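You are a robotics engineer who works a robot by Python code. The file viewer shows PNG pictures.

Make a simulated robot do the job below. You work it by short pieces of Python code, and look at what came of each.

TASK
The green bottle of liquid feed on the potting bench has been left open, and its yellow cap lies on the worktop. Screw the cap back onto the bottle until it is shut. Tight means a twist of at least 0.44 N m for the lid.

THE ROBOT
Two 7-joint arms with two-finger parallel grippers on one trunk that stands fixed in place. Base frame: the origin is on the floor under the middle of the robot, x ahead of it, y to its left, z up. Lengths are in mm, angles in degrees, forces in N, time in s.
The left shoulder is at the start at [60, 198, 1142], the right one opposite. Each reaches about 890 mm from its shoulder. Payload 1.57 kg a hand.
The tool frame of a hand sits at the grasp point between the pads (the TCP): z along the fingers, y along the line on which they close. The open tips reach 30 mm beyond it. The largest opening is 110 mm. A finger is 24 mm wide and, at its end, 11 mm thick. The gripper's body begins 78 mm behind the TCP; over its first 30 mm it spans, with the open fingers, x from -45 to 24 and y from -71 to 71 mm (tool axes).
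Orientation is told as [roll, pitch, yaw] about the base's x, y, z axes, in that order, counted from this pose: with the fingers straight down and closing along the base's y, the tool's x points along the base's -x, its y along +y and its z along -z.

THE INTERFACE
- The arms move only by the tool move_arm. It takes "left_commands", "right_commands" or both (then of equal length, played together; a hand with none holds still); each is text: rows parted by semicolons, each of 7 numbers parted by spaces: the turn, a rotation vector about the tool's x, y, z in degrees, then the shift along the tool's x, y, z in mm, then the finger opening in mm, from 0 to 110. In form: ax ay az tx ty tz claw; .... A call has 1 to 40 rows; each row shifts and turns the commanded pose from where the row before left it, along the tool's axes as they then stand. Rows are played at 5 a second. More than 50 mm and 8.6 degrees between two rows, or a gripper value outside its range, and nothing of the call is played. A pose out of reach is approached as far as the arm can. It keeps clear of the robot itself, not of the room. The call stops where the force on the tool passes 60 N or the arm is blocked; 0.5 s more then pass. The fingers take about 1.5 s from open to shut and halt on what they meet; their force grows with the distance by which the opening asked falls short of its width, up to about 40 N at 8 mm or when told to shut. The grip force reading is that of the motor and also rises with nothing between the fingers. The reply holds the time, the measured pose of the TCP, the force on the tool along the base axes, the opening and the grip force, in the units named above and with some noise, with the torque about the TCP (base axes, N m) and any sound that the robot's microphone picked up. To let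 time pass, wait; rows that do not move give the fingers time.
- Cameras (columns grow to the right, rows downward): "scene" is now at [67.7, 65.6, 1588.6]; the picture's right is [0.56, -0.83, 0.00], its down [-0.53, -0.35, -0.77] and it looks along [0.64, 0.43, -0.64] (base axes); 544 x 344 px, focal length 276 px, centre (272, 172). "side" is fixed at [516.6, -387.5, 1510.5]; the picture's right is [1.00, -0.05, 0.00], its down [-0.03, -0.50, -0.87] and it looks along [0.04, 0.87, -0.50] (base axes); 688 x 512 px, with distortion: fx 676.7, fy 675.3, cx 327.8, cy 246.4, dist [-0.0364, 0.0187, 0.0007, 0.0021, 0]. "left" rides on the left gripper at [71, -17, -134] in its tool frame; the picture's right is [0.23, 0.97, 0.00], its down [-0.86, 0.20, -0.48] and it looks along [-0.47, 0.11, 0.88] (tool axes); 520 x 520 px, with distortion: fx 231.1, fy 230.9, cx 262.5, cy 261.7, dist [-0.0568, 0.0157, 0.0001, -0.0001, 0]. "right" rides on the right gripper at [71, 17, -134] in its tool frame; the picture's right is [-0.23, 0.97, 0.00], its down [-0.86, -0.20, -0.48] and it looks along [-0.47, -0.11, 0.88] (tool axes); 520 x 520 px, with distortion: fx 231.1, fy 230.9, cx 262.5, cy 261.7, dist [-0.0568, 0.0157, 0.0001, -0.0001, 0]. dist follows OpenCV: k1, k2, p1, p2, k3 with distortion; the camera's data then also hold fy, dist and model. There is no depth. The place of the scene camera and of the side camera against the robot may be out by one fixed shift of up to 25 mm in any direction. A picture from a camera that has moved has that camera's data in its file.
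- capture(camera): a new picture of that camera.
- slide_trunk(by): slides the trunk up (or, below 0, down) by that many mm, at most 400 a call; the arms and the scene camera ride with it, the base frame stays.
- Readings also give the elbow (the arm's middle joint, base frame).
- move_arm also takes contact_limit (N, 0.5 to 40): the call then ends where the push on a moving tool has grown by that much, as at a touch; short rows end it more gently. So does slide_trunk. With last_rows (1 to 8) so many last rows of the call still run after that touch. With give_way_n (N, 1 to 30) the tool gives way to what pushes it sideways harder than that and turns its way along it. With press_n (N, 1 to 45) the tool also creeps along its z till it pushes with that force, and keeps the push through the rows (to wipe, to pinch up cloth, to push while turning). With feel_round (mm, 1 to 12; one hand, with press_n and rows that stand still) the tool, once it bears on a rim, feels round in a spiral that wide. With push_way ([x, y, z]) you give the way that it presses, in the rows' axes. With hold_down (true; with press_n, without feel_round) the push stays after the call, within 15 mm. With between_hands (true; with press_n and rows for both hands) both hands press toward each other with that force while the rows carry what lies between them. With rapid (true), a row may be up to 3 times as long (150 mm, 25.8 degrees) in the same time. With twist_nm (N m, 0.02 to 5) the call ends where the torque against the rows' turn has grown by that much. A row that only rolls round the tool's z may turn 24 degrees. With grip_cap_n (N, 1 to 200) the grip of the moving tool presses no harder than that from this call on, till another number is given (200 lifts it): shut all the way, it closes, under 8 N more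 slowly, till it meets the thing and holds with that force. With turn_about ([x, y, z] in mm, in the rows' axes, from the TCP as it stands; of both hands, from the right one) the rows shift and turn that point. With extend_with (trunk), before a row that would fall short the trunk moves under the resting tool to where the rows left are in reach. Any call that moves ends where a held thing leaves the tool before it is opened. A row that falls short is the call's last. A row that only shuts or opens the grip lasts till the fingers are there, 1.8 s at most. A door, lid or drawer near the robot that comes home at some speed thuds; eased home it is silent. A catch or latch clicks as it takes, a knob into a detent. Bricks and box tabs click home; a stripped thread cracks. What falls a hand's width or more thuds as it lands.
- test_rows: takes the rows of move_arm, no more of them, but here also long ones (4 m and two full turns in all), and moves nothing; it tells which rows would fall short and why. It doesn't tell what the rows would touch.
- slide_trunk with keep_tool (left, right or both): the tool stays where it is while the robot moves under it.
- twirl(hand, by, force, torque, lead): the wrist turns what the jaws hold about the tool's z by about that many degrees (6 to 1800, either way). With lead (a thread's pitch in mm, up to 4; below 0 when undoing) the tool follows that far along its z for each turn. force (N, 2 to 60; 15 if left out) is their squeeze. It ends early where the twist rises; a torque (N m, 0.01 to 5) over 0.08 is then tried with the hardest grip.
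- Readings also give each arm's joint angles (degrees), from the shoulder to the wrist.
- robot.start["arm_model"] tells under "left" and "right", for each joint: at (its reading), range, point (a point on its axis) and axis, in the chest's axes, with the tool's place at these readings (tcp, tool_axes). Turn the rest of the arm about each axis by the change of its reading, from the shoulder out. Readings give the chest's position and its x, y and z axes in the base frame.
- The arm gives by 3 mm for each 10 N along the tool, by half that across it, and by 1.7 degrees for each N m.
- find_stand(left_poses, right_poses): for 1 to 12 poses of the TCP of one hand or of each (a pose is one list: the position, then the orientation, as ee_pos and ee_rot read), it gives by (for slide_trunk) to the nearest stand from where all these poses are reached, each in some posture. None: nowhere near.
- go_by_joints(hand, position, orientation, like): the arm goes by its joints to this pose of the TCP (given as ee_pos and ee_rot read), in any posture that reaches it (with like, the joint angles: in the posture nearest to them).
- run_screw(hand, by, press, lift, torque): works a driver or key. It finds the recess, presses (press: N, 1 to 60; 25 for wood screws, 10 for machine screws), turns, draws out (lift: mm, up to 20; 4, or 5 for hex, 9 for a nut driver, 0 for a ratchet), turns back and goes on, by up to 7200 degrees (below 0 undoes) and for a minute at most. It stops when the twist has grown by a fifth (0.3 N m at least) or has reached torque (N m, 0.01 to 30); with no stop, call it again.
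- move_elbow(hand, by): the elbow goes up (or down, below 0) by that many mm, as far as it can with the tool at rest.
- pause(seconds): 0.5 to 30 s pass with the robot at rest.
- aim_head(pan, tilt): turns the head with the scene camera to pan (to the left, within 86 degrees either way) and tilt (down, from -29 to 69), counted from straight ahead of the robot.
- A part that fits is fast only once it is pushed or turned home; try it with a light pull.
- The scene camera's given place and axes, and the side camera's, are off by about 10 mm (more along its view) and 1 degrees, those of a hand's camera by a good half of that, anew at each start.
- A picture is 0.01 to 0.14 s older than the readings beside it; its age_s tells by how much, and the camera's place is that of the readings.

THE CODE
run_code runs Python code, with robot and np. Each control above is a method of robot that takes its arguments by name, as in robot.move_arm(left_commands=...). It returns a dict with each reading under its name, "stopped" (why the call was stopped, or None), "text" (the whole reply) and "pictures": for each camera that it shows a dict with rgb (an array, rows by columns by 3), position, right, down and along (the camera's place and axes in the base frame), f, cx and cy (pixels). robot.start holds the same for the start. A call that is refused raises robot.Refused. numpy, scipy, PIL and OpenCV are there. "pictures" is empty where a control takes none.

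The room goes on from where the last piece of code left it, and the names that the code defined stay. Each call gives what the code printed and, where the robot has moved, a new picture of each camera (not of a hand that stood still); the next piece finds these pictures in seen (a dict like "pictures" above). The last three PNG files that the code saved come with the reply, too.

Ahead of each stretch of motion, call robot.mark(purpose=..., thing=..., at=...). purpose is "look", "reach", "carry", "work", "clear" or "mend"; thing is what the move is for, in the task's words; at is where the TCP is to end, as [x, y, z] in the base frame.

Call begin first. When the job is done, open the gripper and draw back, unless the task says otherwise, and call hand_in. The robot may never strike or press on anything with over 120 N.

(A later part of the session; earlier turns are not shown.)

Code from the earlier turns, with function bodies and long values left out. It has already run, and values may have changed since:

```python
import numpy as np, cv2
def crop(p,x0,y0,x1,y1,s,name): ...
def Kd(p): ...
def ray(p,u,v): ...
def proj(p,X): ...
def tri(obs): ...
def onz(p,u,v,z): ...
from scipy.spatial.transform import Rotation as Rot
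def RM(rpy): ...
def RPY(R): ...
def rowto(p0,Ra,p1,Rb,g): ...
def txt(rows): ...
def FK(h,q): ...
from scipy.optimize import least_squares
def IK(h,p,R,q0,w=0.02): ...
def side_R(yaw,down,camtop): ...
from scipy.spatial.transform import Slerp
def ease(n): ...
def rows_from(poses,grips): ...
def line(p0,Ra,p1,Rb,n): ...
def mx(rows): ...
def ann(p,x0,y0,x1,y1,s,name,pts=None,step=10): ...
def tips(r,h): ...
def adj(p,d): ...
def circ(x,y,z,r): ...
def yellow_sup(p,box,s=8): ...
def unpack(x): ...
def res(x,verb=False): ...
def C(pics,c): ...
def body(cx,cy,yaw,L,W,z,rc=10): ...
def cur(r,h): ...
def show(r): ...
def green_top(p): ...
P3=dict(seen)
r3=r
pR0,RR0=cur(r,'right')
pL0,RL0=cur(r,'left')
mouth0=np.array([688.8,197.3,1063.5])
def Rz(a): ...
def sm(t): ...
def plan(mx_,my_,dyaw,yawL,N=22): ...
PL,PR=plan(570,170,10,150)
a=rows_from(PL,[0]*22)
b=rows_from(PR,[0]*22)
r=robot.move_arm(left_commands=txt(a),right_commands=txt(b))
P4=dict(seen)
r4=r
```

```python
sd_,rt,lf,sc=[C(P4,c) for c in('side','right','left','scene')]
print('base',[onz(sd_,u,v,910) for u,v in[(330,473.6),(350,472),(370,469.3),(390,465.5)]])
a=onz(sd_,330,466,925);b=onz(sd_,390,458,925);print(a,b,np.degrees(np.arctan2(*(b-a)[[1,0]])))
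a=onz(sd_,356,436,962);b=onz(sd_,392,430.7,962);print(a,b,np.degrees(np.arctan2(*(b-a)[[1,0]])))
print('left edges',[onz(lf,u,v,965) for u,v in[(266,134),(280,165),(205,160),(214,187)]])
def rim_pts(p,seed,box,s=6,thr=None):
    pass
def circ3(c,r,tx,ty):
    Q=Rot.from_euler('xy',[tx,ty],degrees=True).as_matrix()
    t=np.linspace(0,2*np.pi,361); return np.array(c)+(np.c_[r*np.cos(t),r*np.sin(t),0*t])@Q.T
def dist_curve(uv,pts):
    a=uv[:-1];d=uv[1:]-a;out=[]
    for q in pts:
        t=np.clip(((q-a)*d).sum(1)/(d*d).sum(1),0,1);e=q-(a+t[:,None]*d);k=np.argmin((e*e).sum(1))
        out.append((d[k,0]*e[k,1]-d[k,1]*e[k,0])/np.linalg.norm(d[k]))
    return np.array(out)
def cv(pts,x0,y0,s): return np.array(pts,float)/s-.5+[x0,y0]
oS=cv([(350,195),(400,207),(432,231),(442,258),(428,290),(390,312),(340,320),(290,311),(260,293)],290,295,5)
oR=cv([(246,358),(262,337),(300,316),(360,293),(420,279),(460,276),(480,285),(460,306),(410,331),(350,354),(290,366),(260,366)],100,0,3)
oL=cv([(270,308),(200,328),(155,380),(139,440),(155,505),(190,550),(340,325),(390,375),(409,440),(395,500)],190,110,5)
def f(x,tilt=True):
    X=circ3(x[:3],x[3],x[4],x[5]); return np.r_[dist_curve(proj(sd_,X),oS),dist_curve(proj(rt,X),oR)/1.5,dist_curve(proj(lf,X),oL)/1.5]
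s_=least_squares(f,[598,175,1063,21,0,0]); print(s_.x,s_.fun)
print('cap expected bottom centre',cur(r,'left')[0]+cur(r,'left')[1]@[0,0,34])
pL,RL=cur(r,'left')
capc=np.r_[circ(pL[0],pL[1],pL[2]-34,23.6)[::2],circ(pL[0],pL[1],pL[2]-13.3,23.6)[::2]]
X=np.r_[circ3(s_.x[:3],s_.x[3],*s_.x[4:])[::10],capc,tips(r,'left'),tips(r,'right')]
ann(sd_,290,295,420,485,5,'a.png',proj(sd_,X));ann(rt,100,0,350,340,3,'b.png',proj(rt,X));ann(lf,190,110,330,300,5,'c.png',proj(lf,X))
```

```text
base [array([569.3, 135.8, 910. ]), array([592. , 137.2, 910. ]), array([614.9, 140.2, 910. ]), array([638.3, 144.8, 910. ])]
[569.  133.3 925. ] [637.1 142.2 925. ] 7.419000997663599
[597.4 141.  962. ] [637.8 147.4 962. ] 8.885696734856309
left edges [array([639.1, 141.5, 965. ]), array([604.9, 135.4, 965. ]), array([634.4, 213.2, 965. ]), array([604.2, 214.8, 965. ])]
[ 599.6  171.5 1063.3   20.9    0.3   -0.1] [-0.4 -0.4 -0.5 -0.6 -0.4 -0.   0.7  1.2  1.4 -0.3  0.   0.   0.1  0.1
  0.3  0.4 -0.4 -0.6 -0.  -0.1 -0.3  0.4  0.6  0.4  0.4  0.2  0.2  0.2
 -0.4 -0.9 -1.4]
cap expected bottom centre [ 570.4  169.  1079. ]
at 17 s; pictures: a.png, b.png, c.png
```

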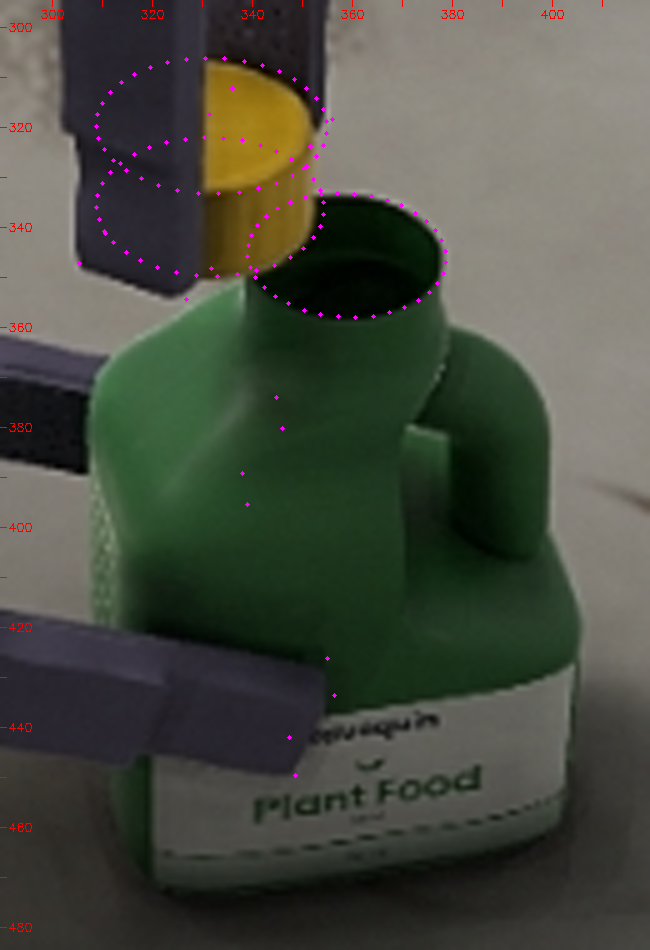

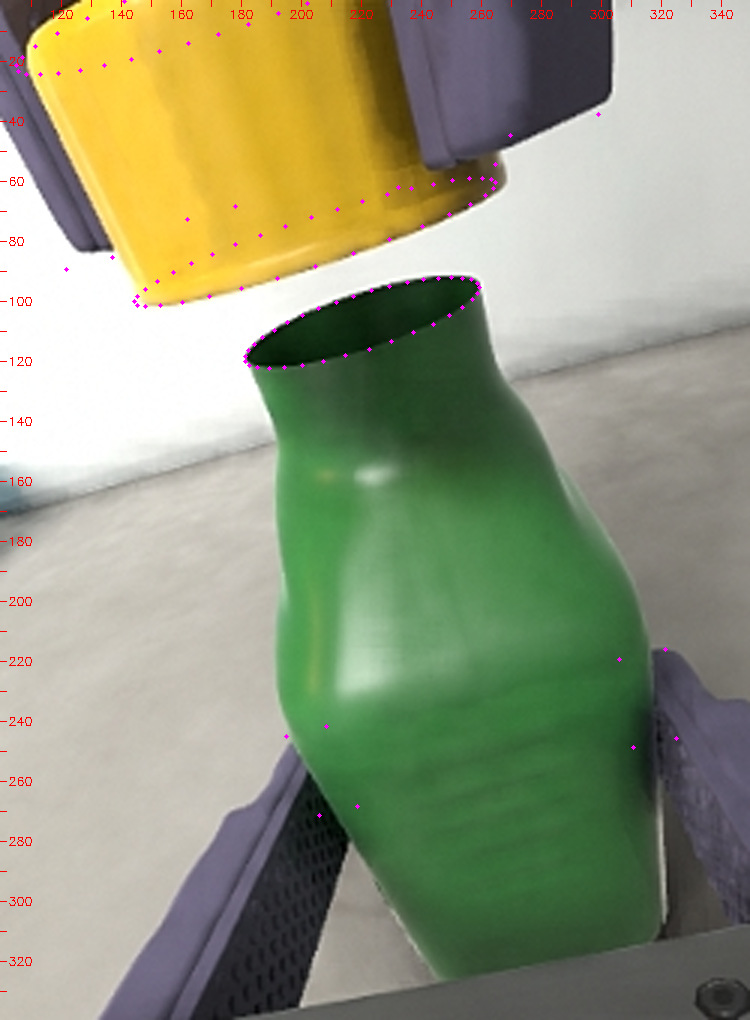

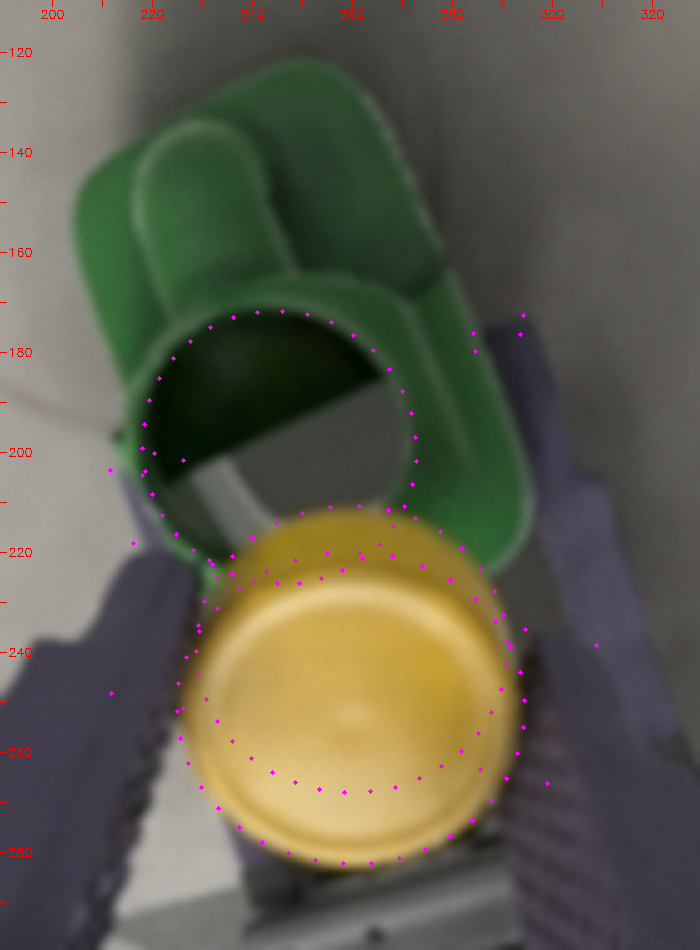

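```python
def fing(r,h):
    p,R=cur(r,h);w=r[h+'_grip_width']/2+0.9
    return np.array([p+R@np.array([x,sg*w,z]) for sg in(-1,1) for x in(-11.4,11.4) for z in np.arange(30,-61,-10)])
ann(C(P3,'right'),120,180,420,360,3,'a.png',proj(C(P3,'right'),fing(r3,'right')))
ann(C(P4,'right'),120,180,420,360,3,'b.png',proj(C(P4,'right'),fing(r4,'right')))
ann(C(P3,'side'),340,320,490,465,6,'c.png',proj(C(P3,'side'),fing(r3,'right')))
print(r4['stopped'],r4['text'][:200])
for x in (600,):
    pL,RL=cur(r,'left'); rows=[rowto(pL,RL,[x,171.5,1108],RM([0,0,150]),0),[0,0,0,0,0,18,0]]+[[0,0,80,0,0,2,0]]*4
    print(robot.test_rows(left_commands=txt(rows))['text'])
```

```text
None time: 17.1
left_ee_pos: [570.5, 168.9, 1113.0]
left_ee_rot: [0.0, -0.2, 149.9]
left_force: [-0.3, -0.1, -0.4]
left_wrist_torque: [-0.01, -0.01, -0.03]
left_grip_width: 46.7
left_gripper_force: 27.0
le
every row is in reach
at 17 s; pictures: scene, side, a.png, b.png, c.png
```

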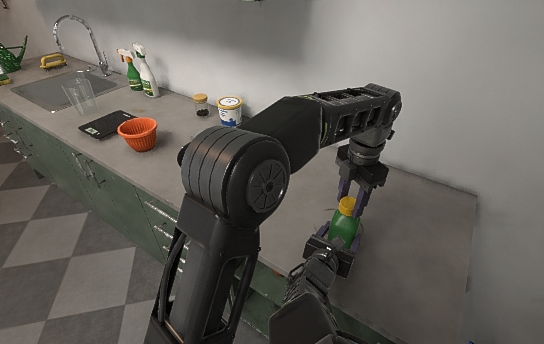

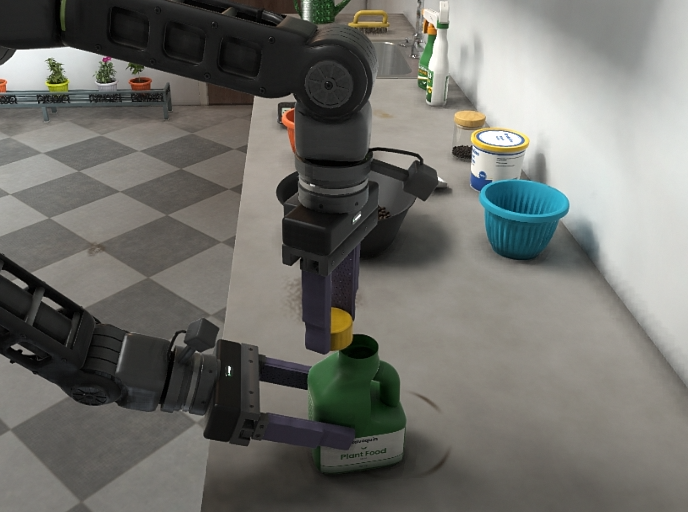

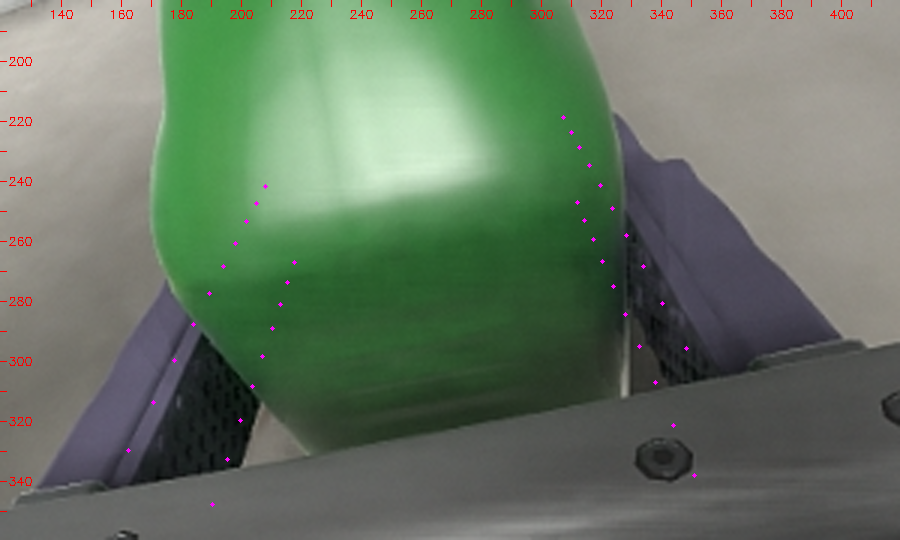

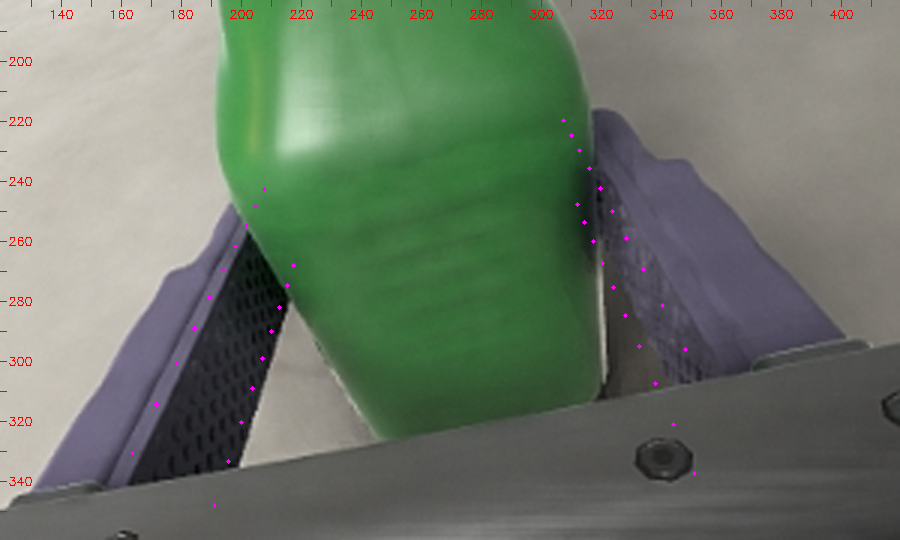

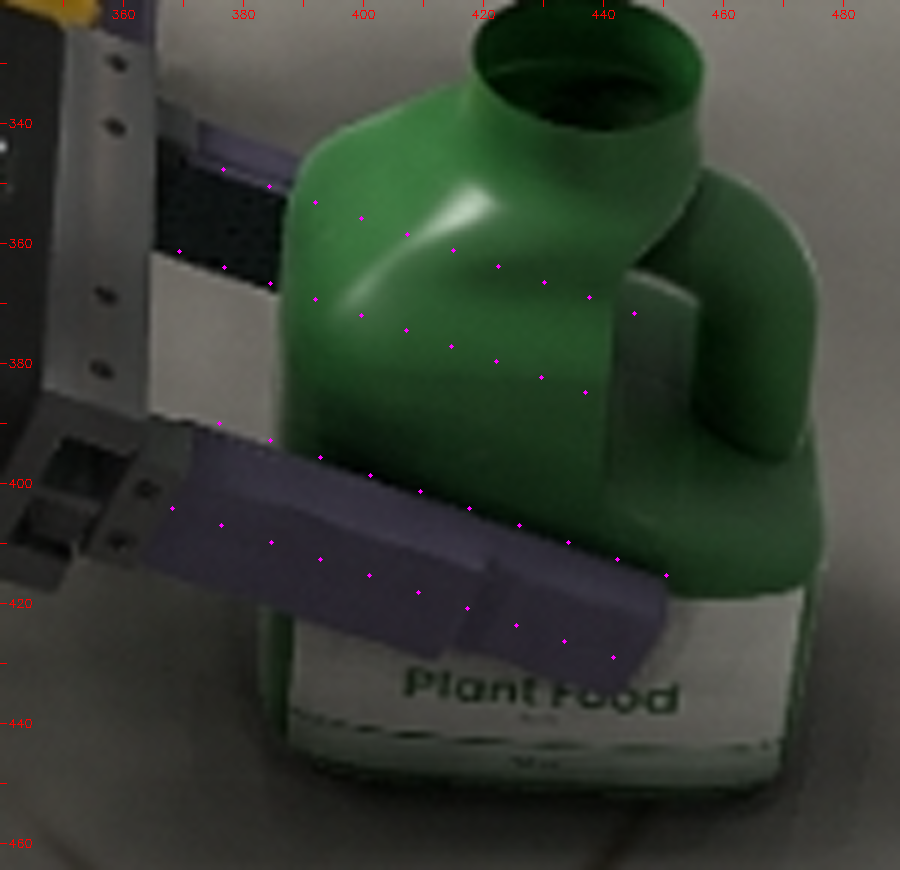

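```python
pL,RL=cur(r,'left');pR,RR=cur(r,'right')
N=6
PL=line(pL,RL,pL+[30.6,3.2,-6],RL,N); PR=line(pR,RR,pR+[0.8,0,5.5],RR,N)
a=rows_from(PL,[0]*N)+[[0]*7]*2; b=rows_from(PR,[0]*N)+[[0]*7]*2
robot.mark(purpose='carry',thing='yellow cap',at=[601,172,1107])
r=robot.move_arm(left_commands=txt(a),right_commands=txt(b)); show(r)
```

```text
time: 18.8
left_ee_pos: [598.7, 172.8, 1109.3]
left_ee_rot: [0.0, -0.1, 150.0]
left_force: [-1.2, 0.3, 4.1]
left_mean force: [-1.05, -0.15, 3.89]
left_wrist_torque: [0.04, -0.04, -0.01]
left_grip_width: 46.7
left_gripper_force: 27.5
left_joint angles: [-19.1, 36.9, -14.7, 66.3, -11.5, 80.4, 159.2]
left_elbow: [263.6, 216.3, 1374.4]
right_ee_pos: [560.6, 170.4, 981.3]
right_ee_rot: [0.9, 70.6, -176.4]
right_force: [3.8, -1.3, 8.7]
right_mean force: [4.29, 0.52, 8.84]
right_wrist_torque: [-0.21, -0.31, 0.06]
right_grip_width: 74.3
right_gripper_force: 31.2
right_joint angles: [-81.1, 71.0, -36.3, 103.9, -106.5, 35.9, -19.6]
right_elbow: [126.7, 53.7, 1311.0]
left joints allow a turn about the tool's z of: [330.0, -20.0]
right joints allow a turn about the tool's z of: [220.0, -80.0]
at 19 s; pictures: scene, left, side
```

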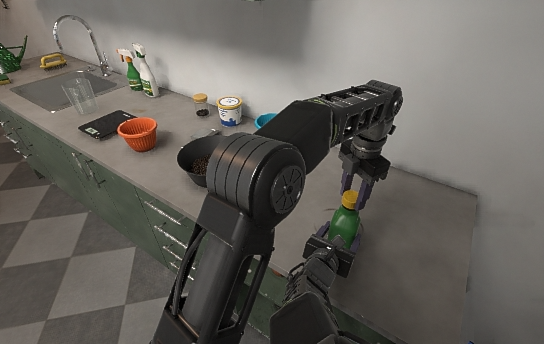

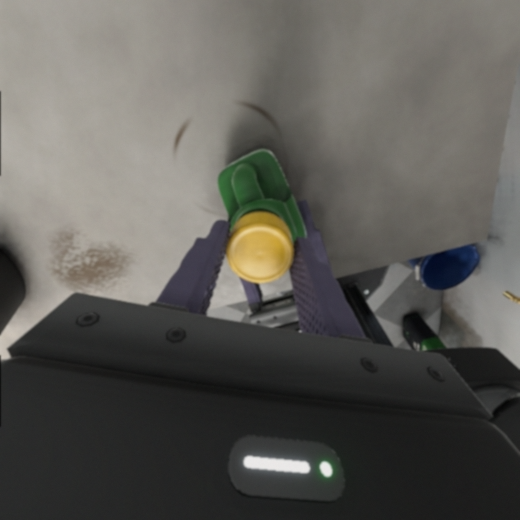

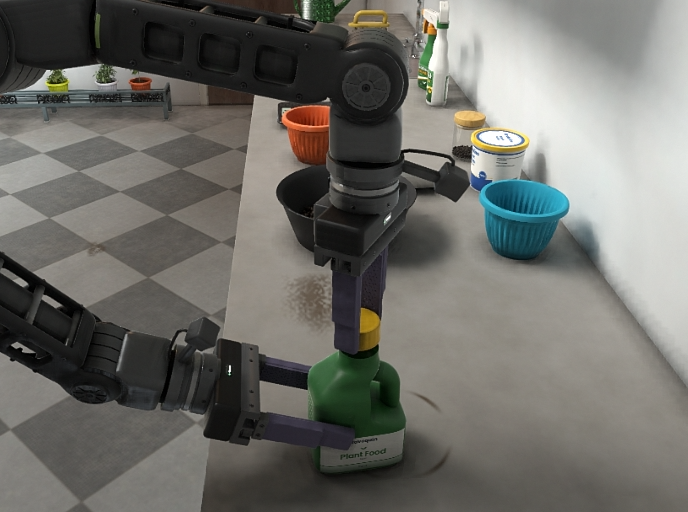

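```python
r5=r; P5=dict(seen)
c=robot.capture(camera='right'); P5['right']=c['pictures']['right']; show(c)
sd_,rt,lf=[C(P5,k) for k in('side','right','left')]
pL,RL=cur(r,'left')
X=np.r_[circ3([599.6,171.5,1063.3],20.9,0,0)[::10],circ(pL[0]-1.5,pL[1]-.7,pL[2]-34,23.6)[::2],circ(pL[0]-1.5,pL[1]-.7,pL[2]-13.3,23.6)[::2]]
ann(rt,130,20,330,180,5,'a.png',proj(rt,X)); ann(sd_,315,295,415,395,8,'b.png',proj(sd_,X)); ann(lf,205,180,315,295,8,'c.png',proj(lf,X))
```

```text
taken
at 19 s; pictures: a.png, b.png, c.png
```

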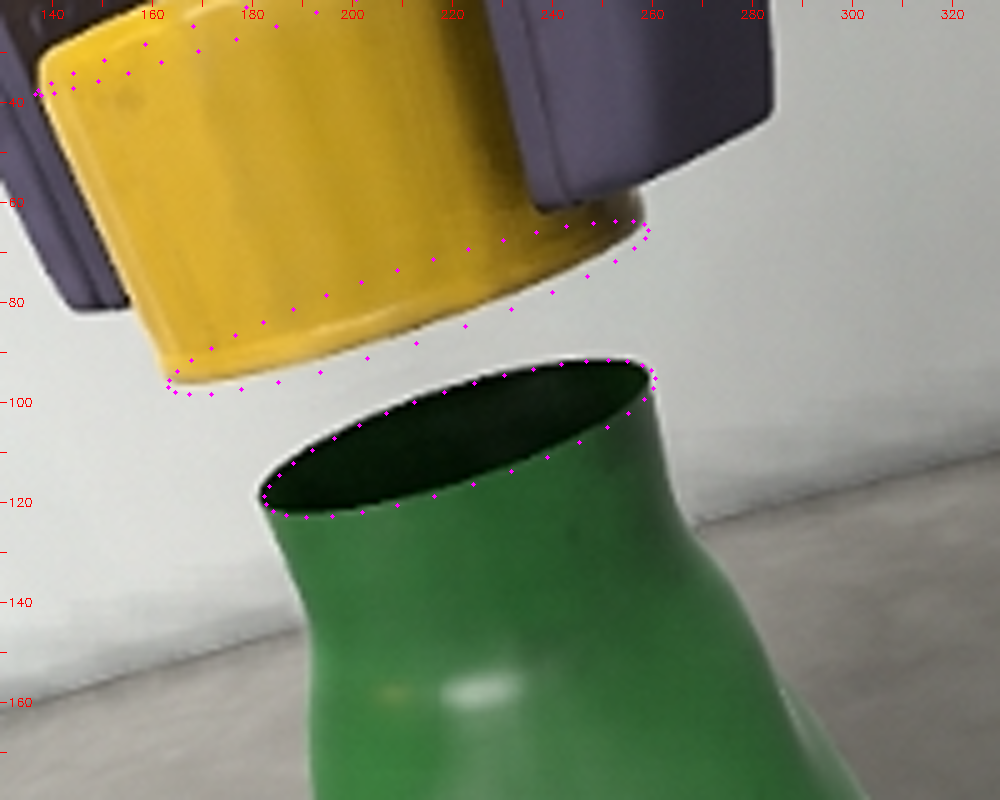

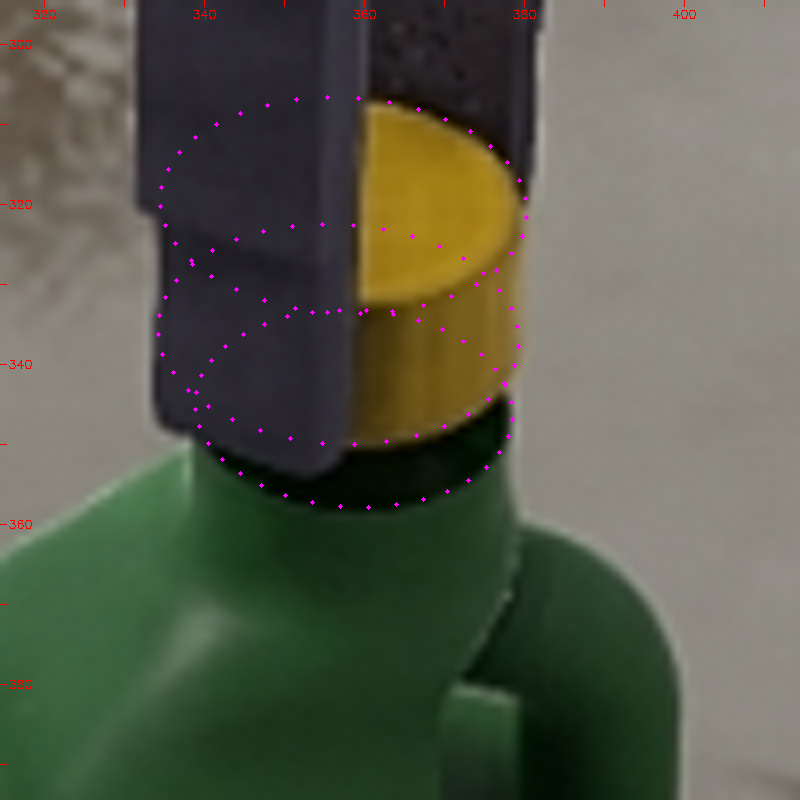

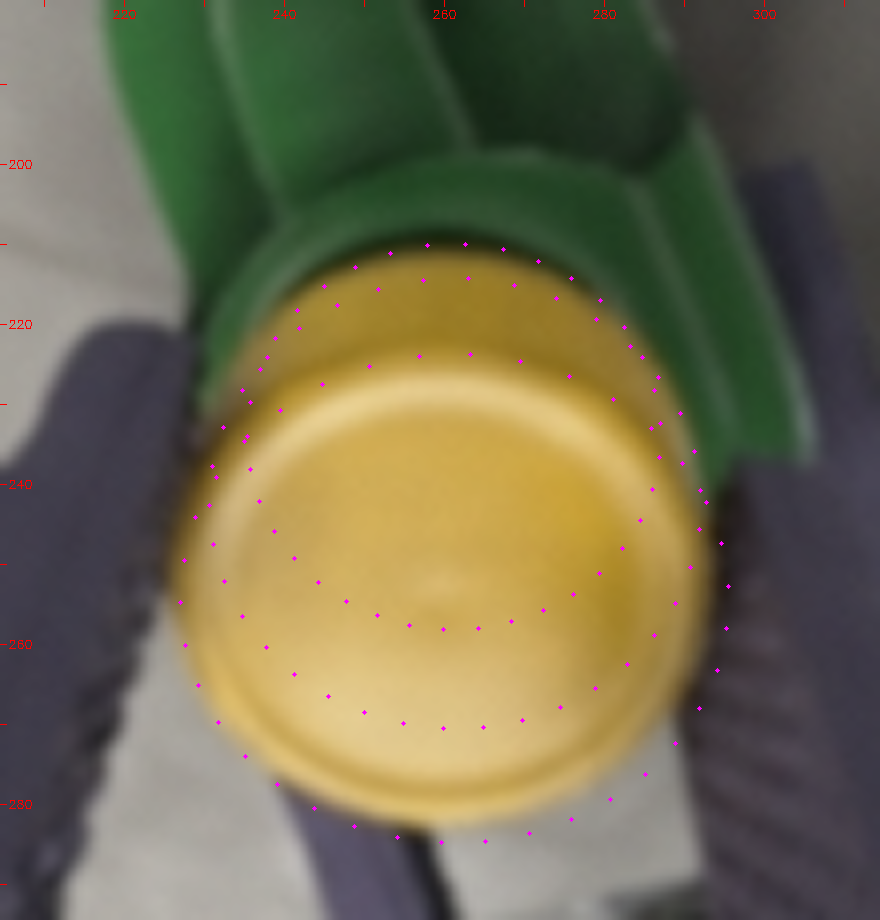

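```python
pL,RL=cur(r,'left')
d=RL.T@np.array([2.6,-0.6,0])
rows=[[0,0,0,d[0]/2,d[1]/2,0,0]]*2+[[0]*7]*8
robot.mark(purpose='carry',thing='yellow cap',at=[601,172,1098])
r=robot.move_arm(left_commands=txt(rows),press_n=6); show(r)
```

```text
time: 21.1
left_ee_pos: [601.1, 172.4, 1095.3]
left_ee_rot: [-0.1, -0.3, 149.9]
left_force: [-5.7, -0.1, 6.7]
left_mean force: [-1.86, 0.43, 1.45]
left_wrist_torque: [0.09, 0.06, 0.01]
left_grip_width: 46.7
left_gripper_force: 27.0
left_joint angles: [-18.8, 37.9, -14.9, 67.5, -11.4, 78.4, 159.2]
left_elbow: [268.6, 216.4, 1372.5]
right_ee_pos: [558.6, 169.2, 981.8]
right_ee_rot: [0.3, 70.6, -176.7]
right_force: [4.6, 1.0, 9.4]
right_mean force: [3.33, -0.15, 9.29]
right_wrist_torque: [-0.12, -0.3, 0.03]
right_grip_width: 74.3
right_gripper_force: 30.8
right_joint angles: [-81.1, 71.0, -36.2, 103.9, -106.5, 35.8, -19.5]
right_elbow: [128.2, 55.9, 1311.9]
left joints allow a turn about the tool's z of: [340.0, -20.0]
at 21 s; pictures: scene, left, side
```

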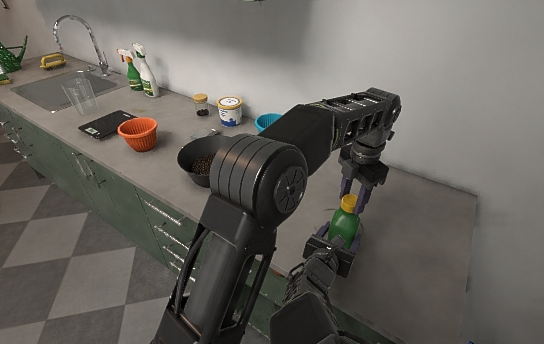

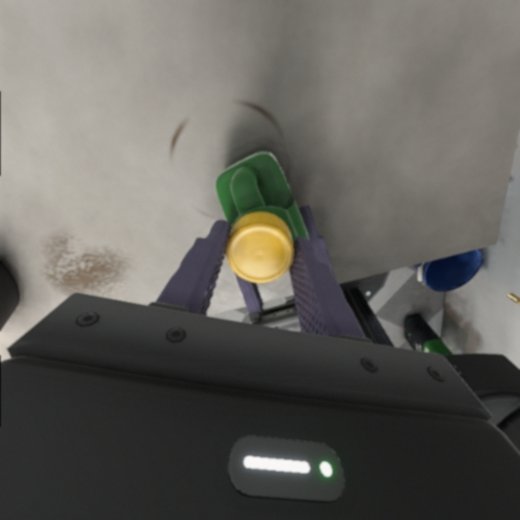

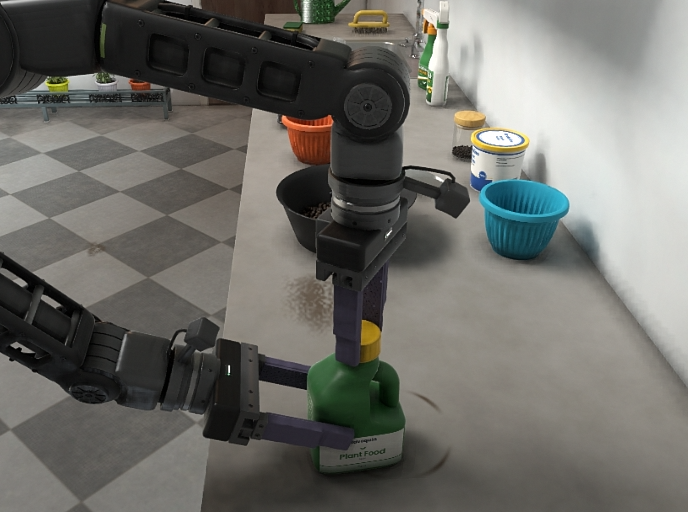

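```python
r6=r; P6=dict(seen)
P6['right']=robot.capture(camera='right')['pictures']['right']
sd_,rt,lf=[C(P6,k) for k in('side','right','left')]
pL,RL=cur(r,'left')
X=np.r_[circ3([599.6,171.5,1063.3],20.9,0,0)[::10],circ(pL[0]-1.5,pL[1]-.7,pL[2]-33,23.6)[::2],circ(pL[0]-1.5,pL[1]-.7,pL[2]-12.3,23.6)[::2]]
ann(rt,130,20,330,180,5,'a.png',proj(rt,X)); ann(sd_,315,295,415,395,8,'b.png',proj(sd_,X))
```

```text
at 21 s; pictures: a.png, b.png
```

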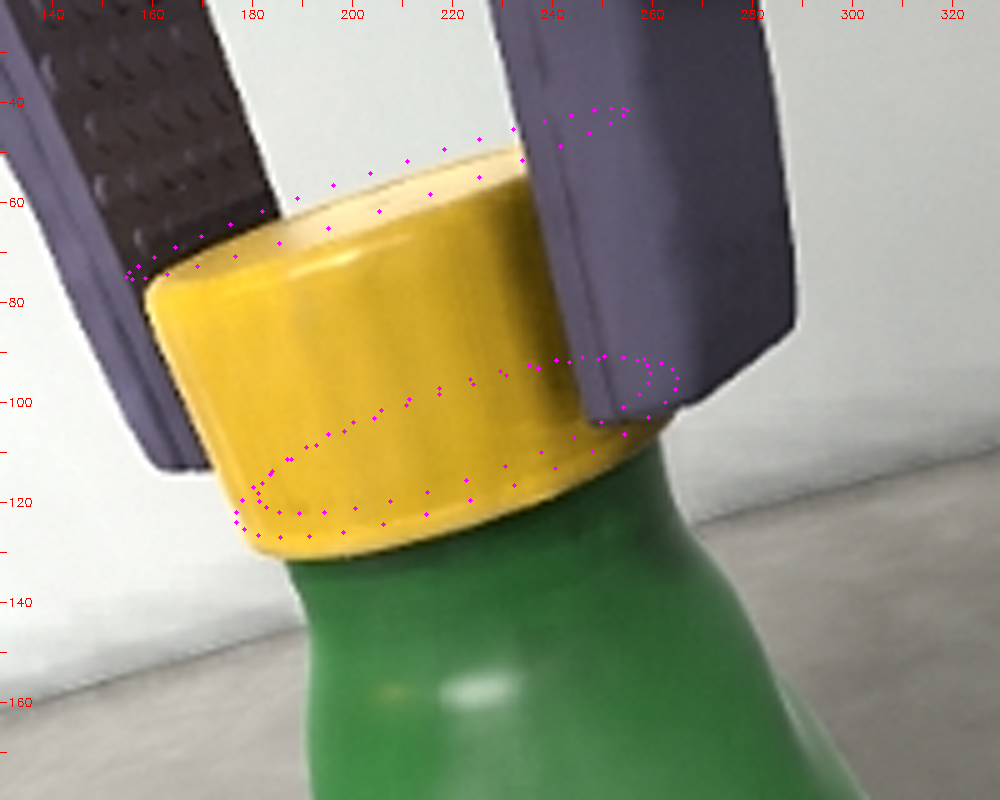

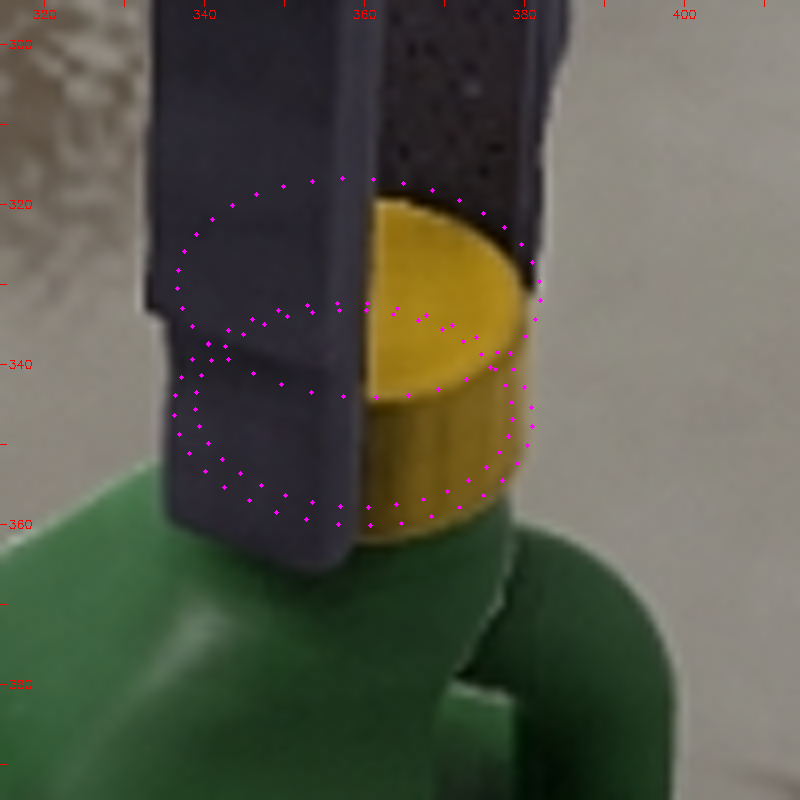

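```python
pL,RL=cur(r,'left')
d=RL.T@np.array([-0.8,0,0])
rows=[[0,0,6,d[0],d[1],0,0]]+[[0,0,12,0,0,0,0]]+[[0,0,16,0,0,0,0]]*10+[[0,0,8,0,0,0,0]]
robot.mark(purpose='work',thing='yellow cap',at=[600,172,1093])
r=robot.move_arm(left_commands=txt(rows),press_n=5,twist_nm=0.25); print(r['stopped']); show(r)
```

```text
None
time: 24.1
left_ee_pos: [599.0, 173.5, 1092.4]
left_ee_rot: [-0.2, 0.0, -35.5]
left_force: [-5.8, 1.3, 5.6]
left_wrist_torque: [-0.09, 0.17, 0.01]
left_grip_width: 46.7
left_gripper_force: 27.4
left_joint angles: [-0.4, 37.5, 15.1, 68.3, -28.9, 81.3, -16.8]
left_elbow: [275.3, 264.9, 1355.1]
right_ee_pos: [558.8, 169.2, 982.0]
right_ee_rot: [-0.1, 70.5, -177.4]
right_force: [4.1, -0.8, 9.3]
right_wrist_torque: [-0.04, -0.25, -0.07]
right_grip_width: 74.2
right_gripper_force: 31.1
right_joint angles: [-81.0, 70.9, -36.2, 103.8, -106.2, 35.8, -19.6]
right_elbow: [128.7, 53.8, 1312.4]
left joints allow a turn about the tool's z of: [150.0, -200.0]
at 24 s; pictures: scene, left, side
```

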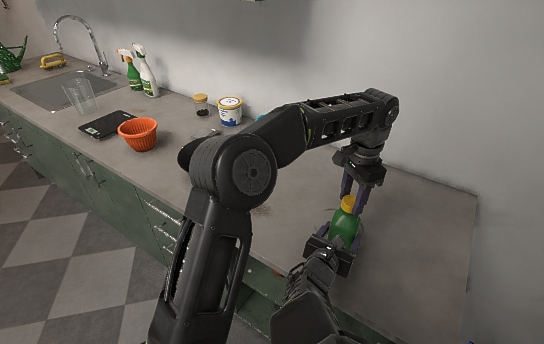

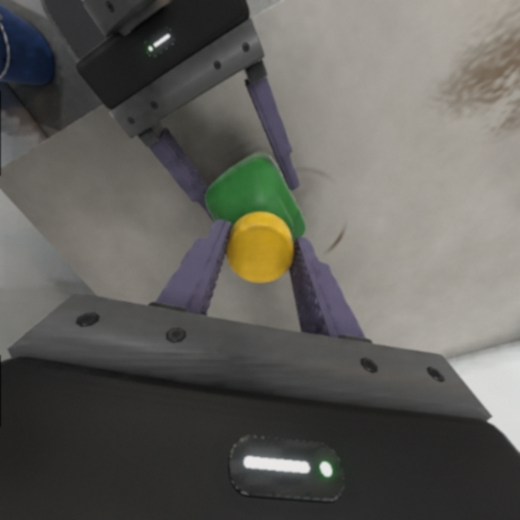

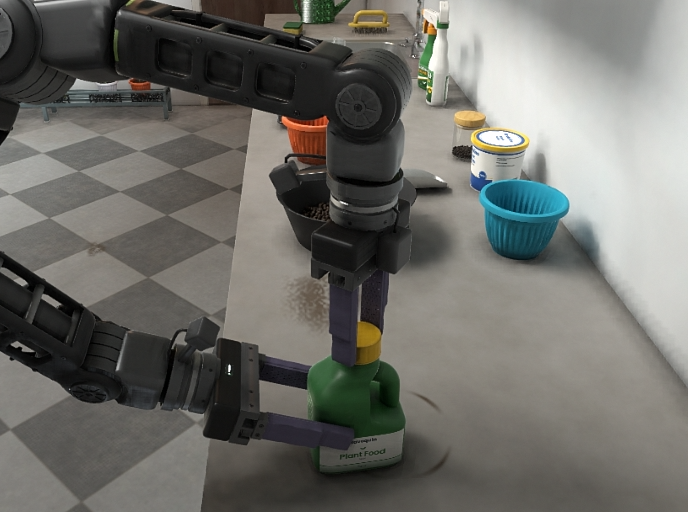

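```python
r7=r;P7=dict(seen)
pL,RL=cur(r,'left')
d=RL.T@np.array([-1.0,0.2,0])
rows=[[0,0,6,d[0],d[1],0,0]]+[[0,0,8,0,0,0,0]]*17
print(robot.test_rows(left_commands=txt(rows))['text'])
robot.mark(purpose='work',thing='yellow cap',at=[599,173,1091])
r=robot.move_arm(left_commands=txt(rows),press_n=5,twist_nm=0.35); print(r['stopped']); show(r)
```

```text
every row is in reach
stopped in row 11 (left hand): the torque grew by the amount asked; the commanded pose is now the measured one
time: 26.7
left_ee_pos: [599.7, 175.4, 1091.9]
left_ee_rot: [-0.2, -0.1, -106.9]
left_force: [0.2, 2.0, -0.3]
left_wrist_torque: [0.03, 0.04, -0.51]
left_grip_width: 46.7
left_gripper_force: 27.3
left_joint angles: [1.8, 37.9, 18.7, 68.3, -31.2, 82.1, -87.0]
left_elbow: [275.7, 271.1, 1356.8]
right_ee_pos: [558.1, 169.6, 981.8]
right_ee_rot: [0.5, 70.4, -176.5]
right_force: [-0.7, -2.1, 1.2]
right_wrist_torque: [-0.04, -0.06, 0.44]
right_grip_width: 73.6
right_gripper_force: 30.9
right_joint angles: [-81.3, 70.7, -36.3, 104.2, -106.6, 35.7, -19.5]
right_elbow: [124.1, 52.0, 1312.4]
left joints allow a turn about the tool's z of: [80.0, -270.0]
stopped in row 11 (left hand): the torque grew by the amount asked; the commanded pose is now the measured one
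at 27 s; pictures: scene, left, side
```

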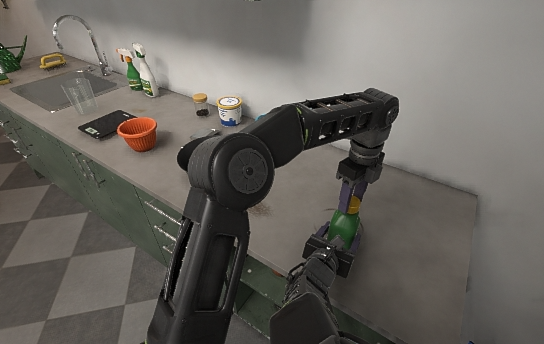

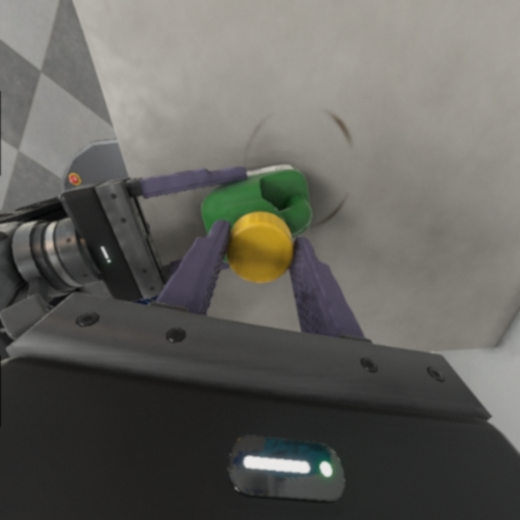

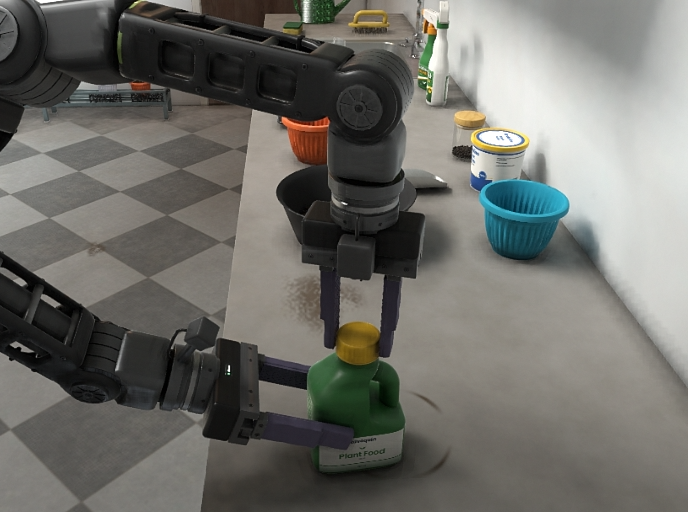

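```python
r8=r; P8=dict(seen)
P8['right']=robot.capture(camera='right')['pictures']['right']
sd_,rt,lf=[C(P8,k) for k in('side','right','left')]
X=np.r_[circ(599.3,172.5,1056.5,23.4)[::2],circ(599.3,172.5,1077.5,23.4)[::2]]
ann(rt,130,20,330,180,5,'a.png',proj(rt,X)); ann(sd_,295,295,415,485,5,'b.png',proj(sd_,X))
```

```text
at 27 s; pictures: a.png, b.png
```

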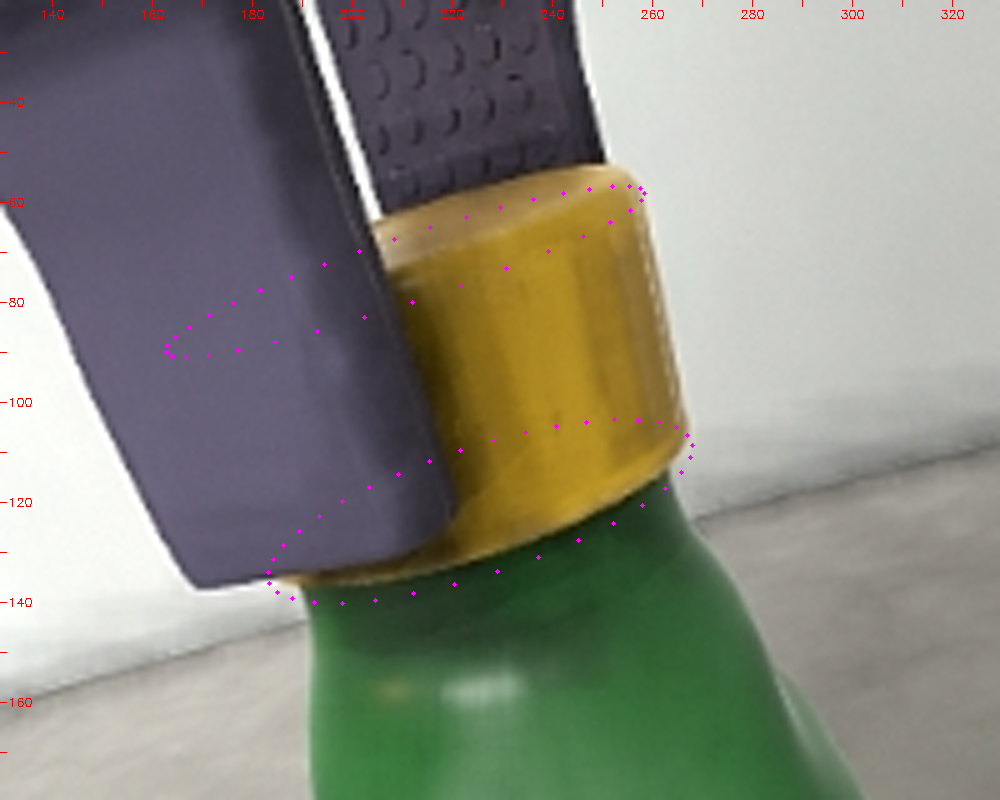

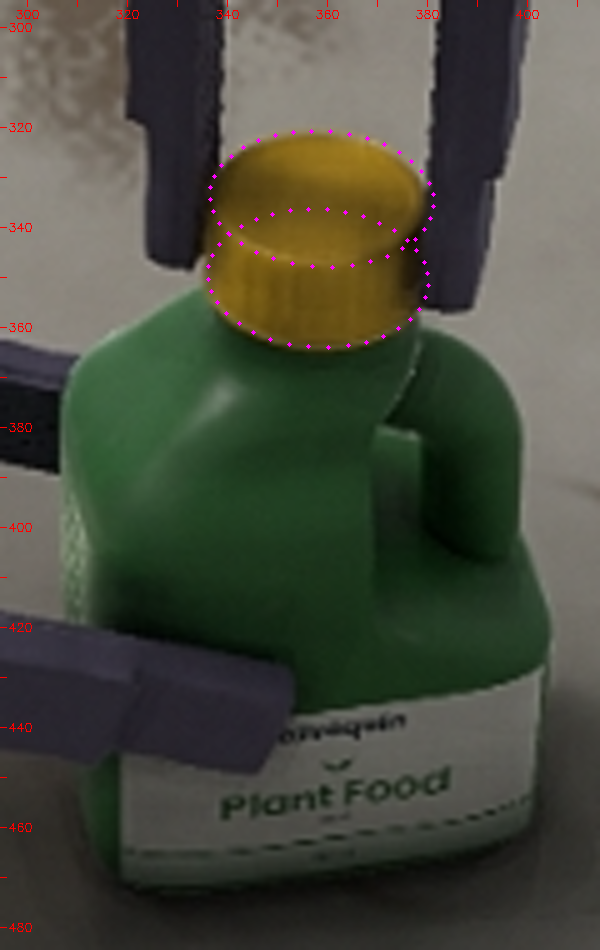

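```python
robot.mark(purpose='work',thing='yellow cap',at=[600,175,1091])
r=robot.move_arm(left_commands=txt([[0,0,1.5,0,0,0,0]]*10),press_n=4,twist_nm=0.13); print(r['stopped']); show(r)
```

```text
None
time: 27.1
left_ee_pos: [599.7, 175.1, 1092.0]
left_ee_rot: [-0.2, 0.0, -106.9]
left_force: [1.0, 1.1, 0.3]
left_wrist_torque: [0.09, 0.07, -0.6]
left_grip_width: 46.7
left_gripper_force: 27.0
left_joint angles: [1.7, 37.9, 18.7, 68.3, -31.2, 82.1, -86.9]
left_elbow: [275.7, 271.1, 1356.8]
left hand out of reach, approached as far as the arm can: row 1 (row 1: joint 6 at its end (1 is at the shoulder); short by 0.0 mm and 2.0 degrees)
right_ee_pos: [558.1, 169.5, 981.9]
right_ee_rot: [0.1, 70.4, -176.7]
right_force: [-0.9, -2.0, -0.2]
right_wrist_torque: [0.07, -0.03, 0.49]
right_grip_width: 73.6
right_gripper_force: 29.8
right_joint angles: [-81.3, 70.7, -36.3, 104.2, -106.6, 35.7, -19.4]
right_elbow: [127.4, 53.2, 1311.5]
left joints allow a turn about the tool's z of: [80.0, -270.0]
at 27 s; pictures: scene, side
```

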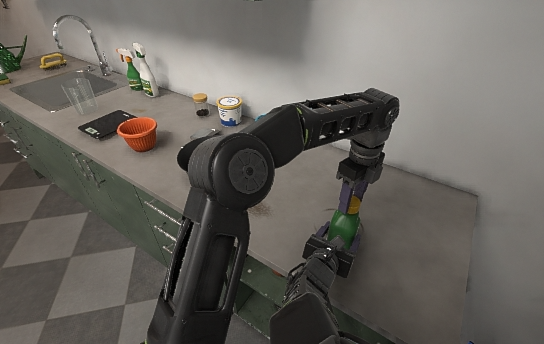

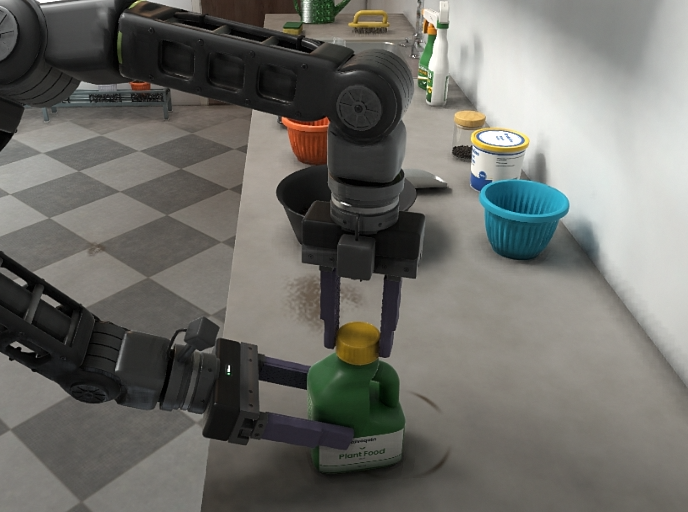

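```python
print(robot.test_rows(left_commands=txt([[0,0,1.5,0,0,0,0]]*8))['text'])
pL,RL=cur(r,'left'); q=np.array(r['left_joint angles']); print(FK('left',q)[0],RPY(FK('left',q)[1]))
for q0 in ([-18.8,37.9,-14.9,67.5,-11.4,78.4,-97],[-10,37.9,0,68,-20,79,-92],q):
    qq,e=IK('left',FK('left',q)[0],FK('left',q)[1],q0); print(qq,e,FK('left',qq)[2][3])
```

```text
every row is in reach
[ 598.1  173.1 1092.8] [  -0.2    0.1 -107. ]
[-18.6  37.5 -14.8  68.3 -11.3  77.9 -97.7] 0.00035061777567975356 [ 267.   219.2 1372.1]
[ -9.7  36.8  -0.1  68.3 -20.2  79.3 -92.8] 0.00021407688983182072 [ 270.5  242.4 1365.7]
[ -2.1  37.2  12.3  68.3 -27.4  81.  -88.9] 0.015847841707787184 [ 274.3  260.9 1357.5]
at 27 s; pictures: scene, side
```

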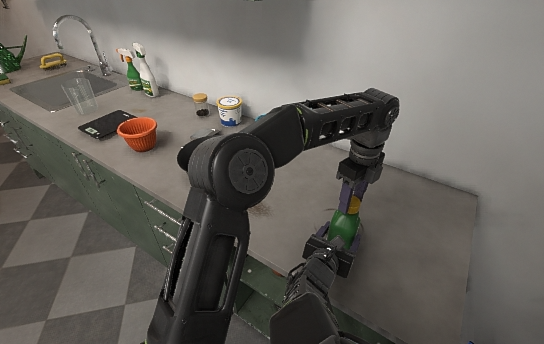

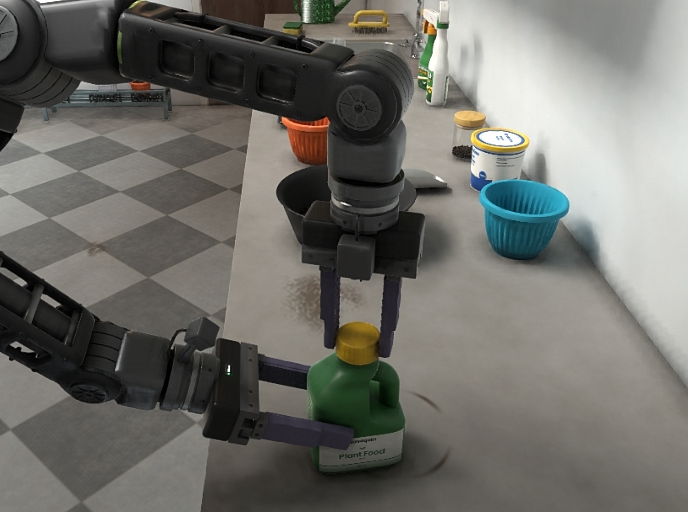

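```python
robot.mark(purpose='work',thing='yellow cap',at=[600,175,1092])
r=robot.move_arm(left_commands=txt([[0,0,1.5,0,0,0,0]]*8),twist_nm=0.12); print(r['stopped']); show(r)
```

```text
stopped in row 4 (left hand): the torque grew by the amount asked; the commanded pose is now the measured one
time: 28.2
left_ee_pos: [599.8, 173.6, 1091.1]
left_ee_rot: [-0.2, -0.3, -108.1]
left_force: [1.4, 1.3, -0.7]
left_wrist_torque: [0.03, -0.06, 0.01]
left_grip_width: 46.7
left_gripper_force: 27.3
left_joint angles: [-1.4, 37.2, 13.4, 68.6, -27.9, 80.9, -89.7]
left_elbow: [274.1, 264.4, 1356.0]
right_ee_pos: [558.2, 169.2, 981.8]
right_ee_rot: [0.7, 70.4, -177.2]
right_force: [-2.1, 0.4, 0.3]
right_wrist_torque: [-0.04, -0.01, 0.02]
right_grip_width: 73.6
right_gripper_force: 29.6
right_joint angles: [-81.3, 71.1, -36.0, 103.6, -104.7, 36.1, -20.8]
right_elbow: [125.5, 55.3, 1311.2]
left joints allow a turn about the tool's z of: [80.0, -280.0]
stopped in row 4 (left hand): the torque grew by the amount asked; the commanded pose is now the measured one
at 28 s; pictures: scene, side
```

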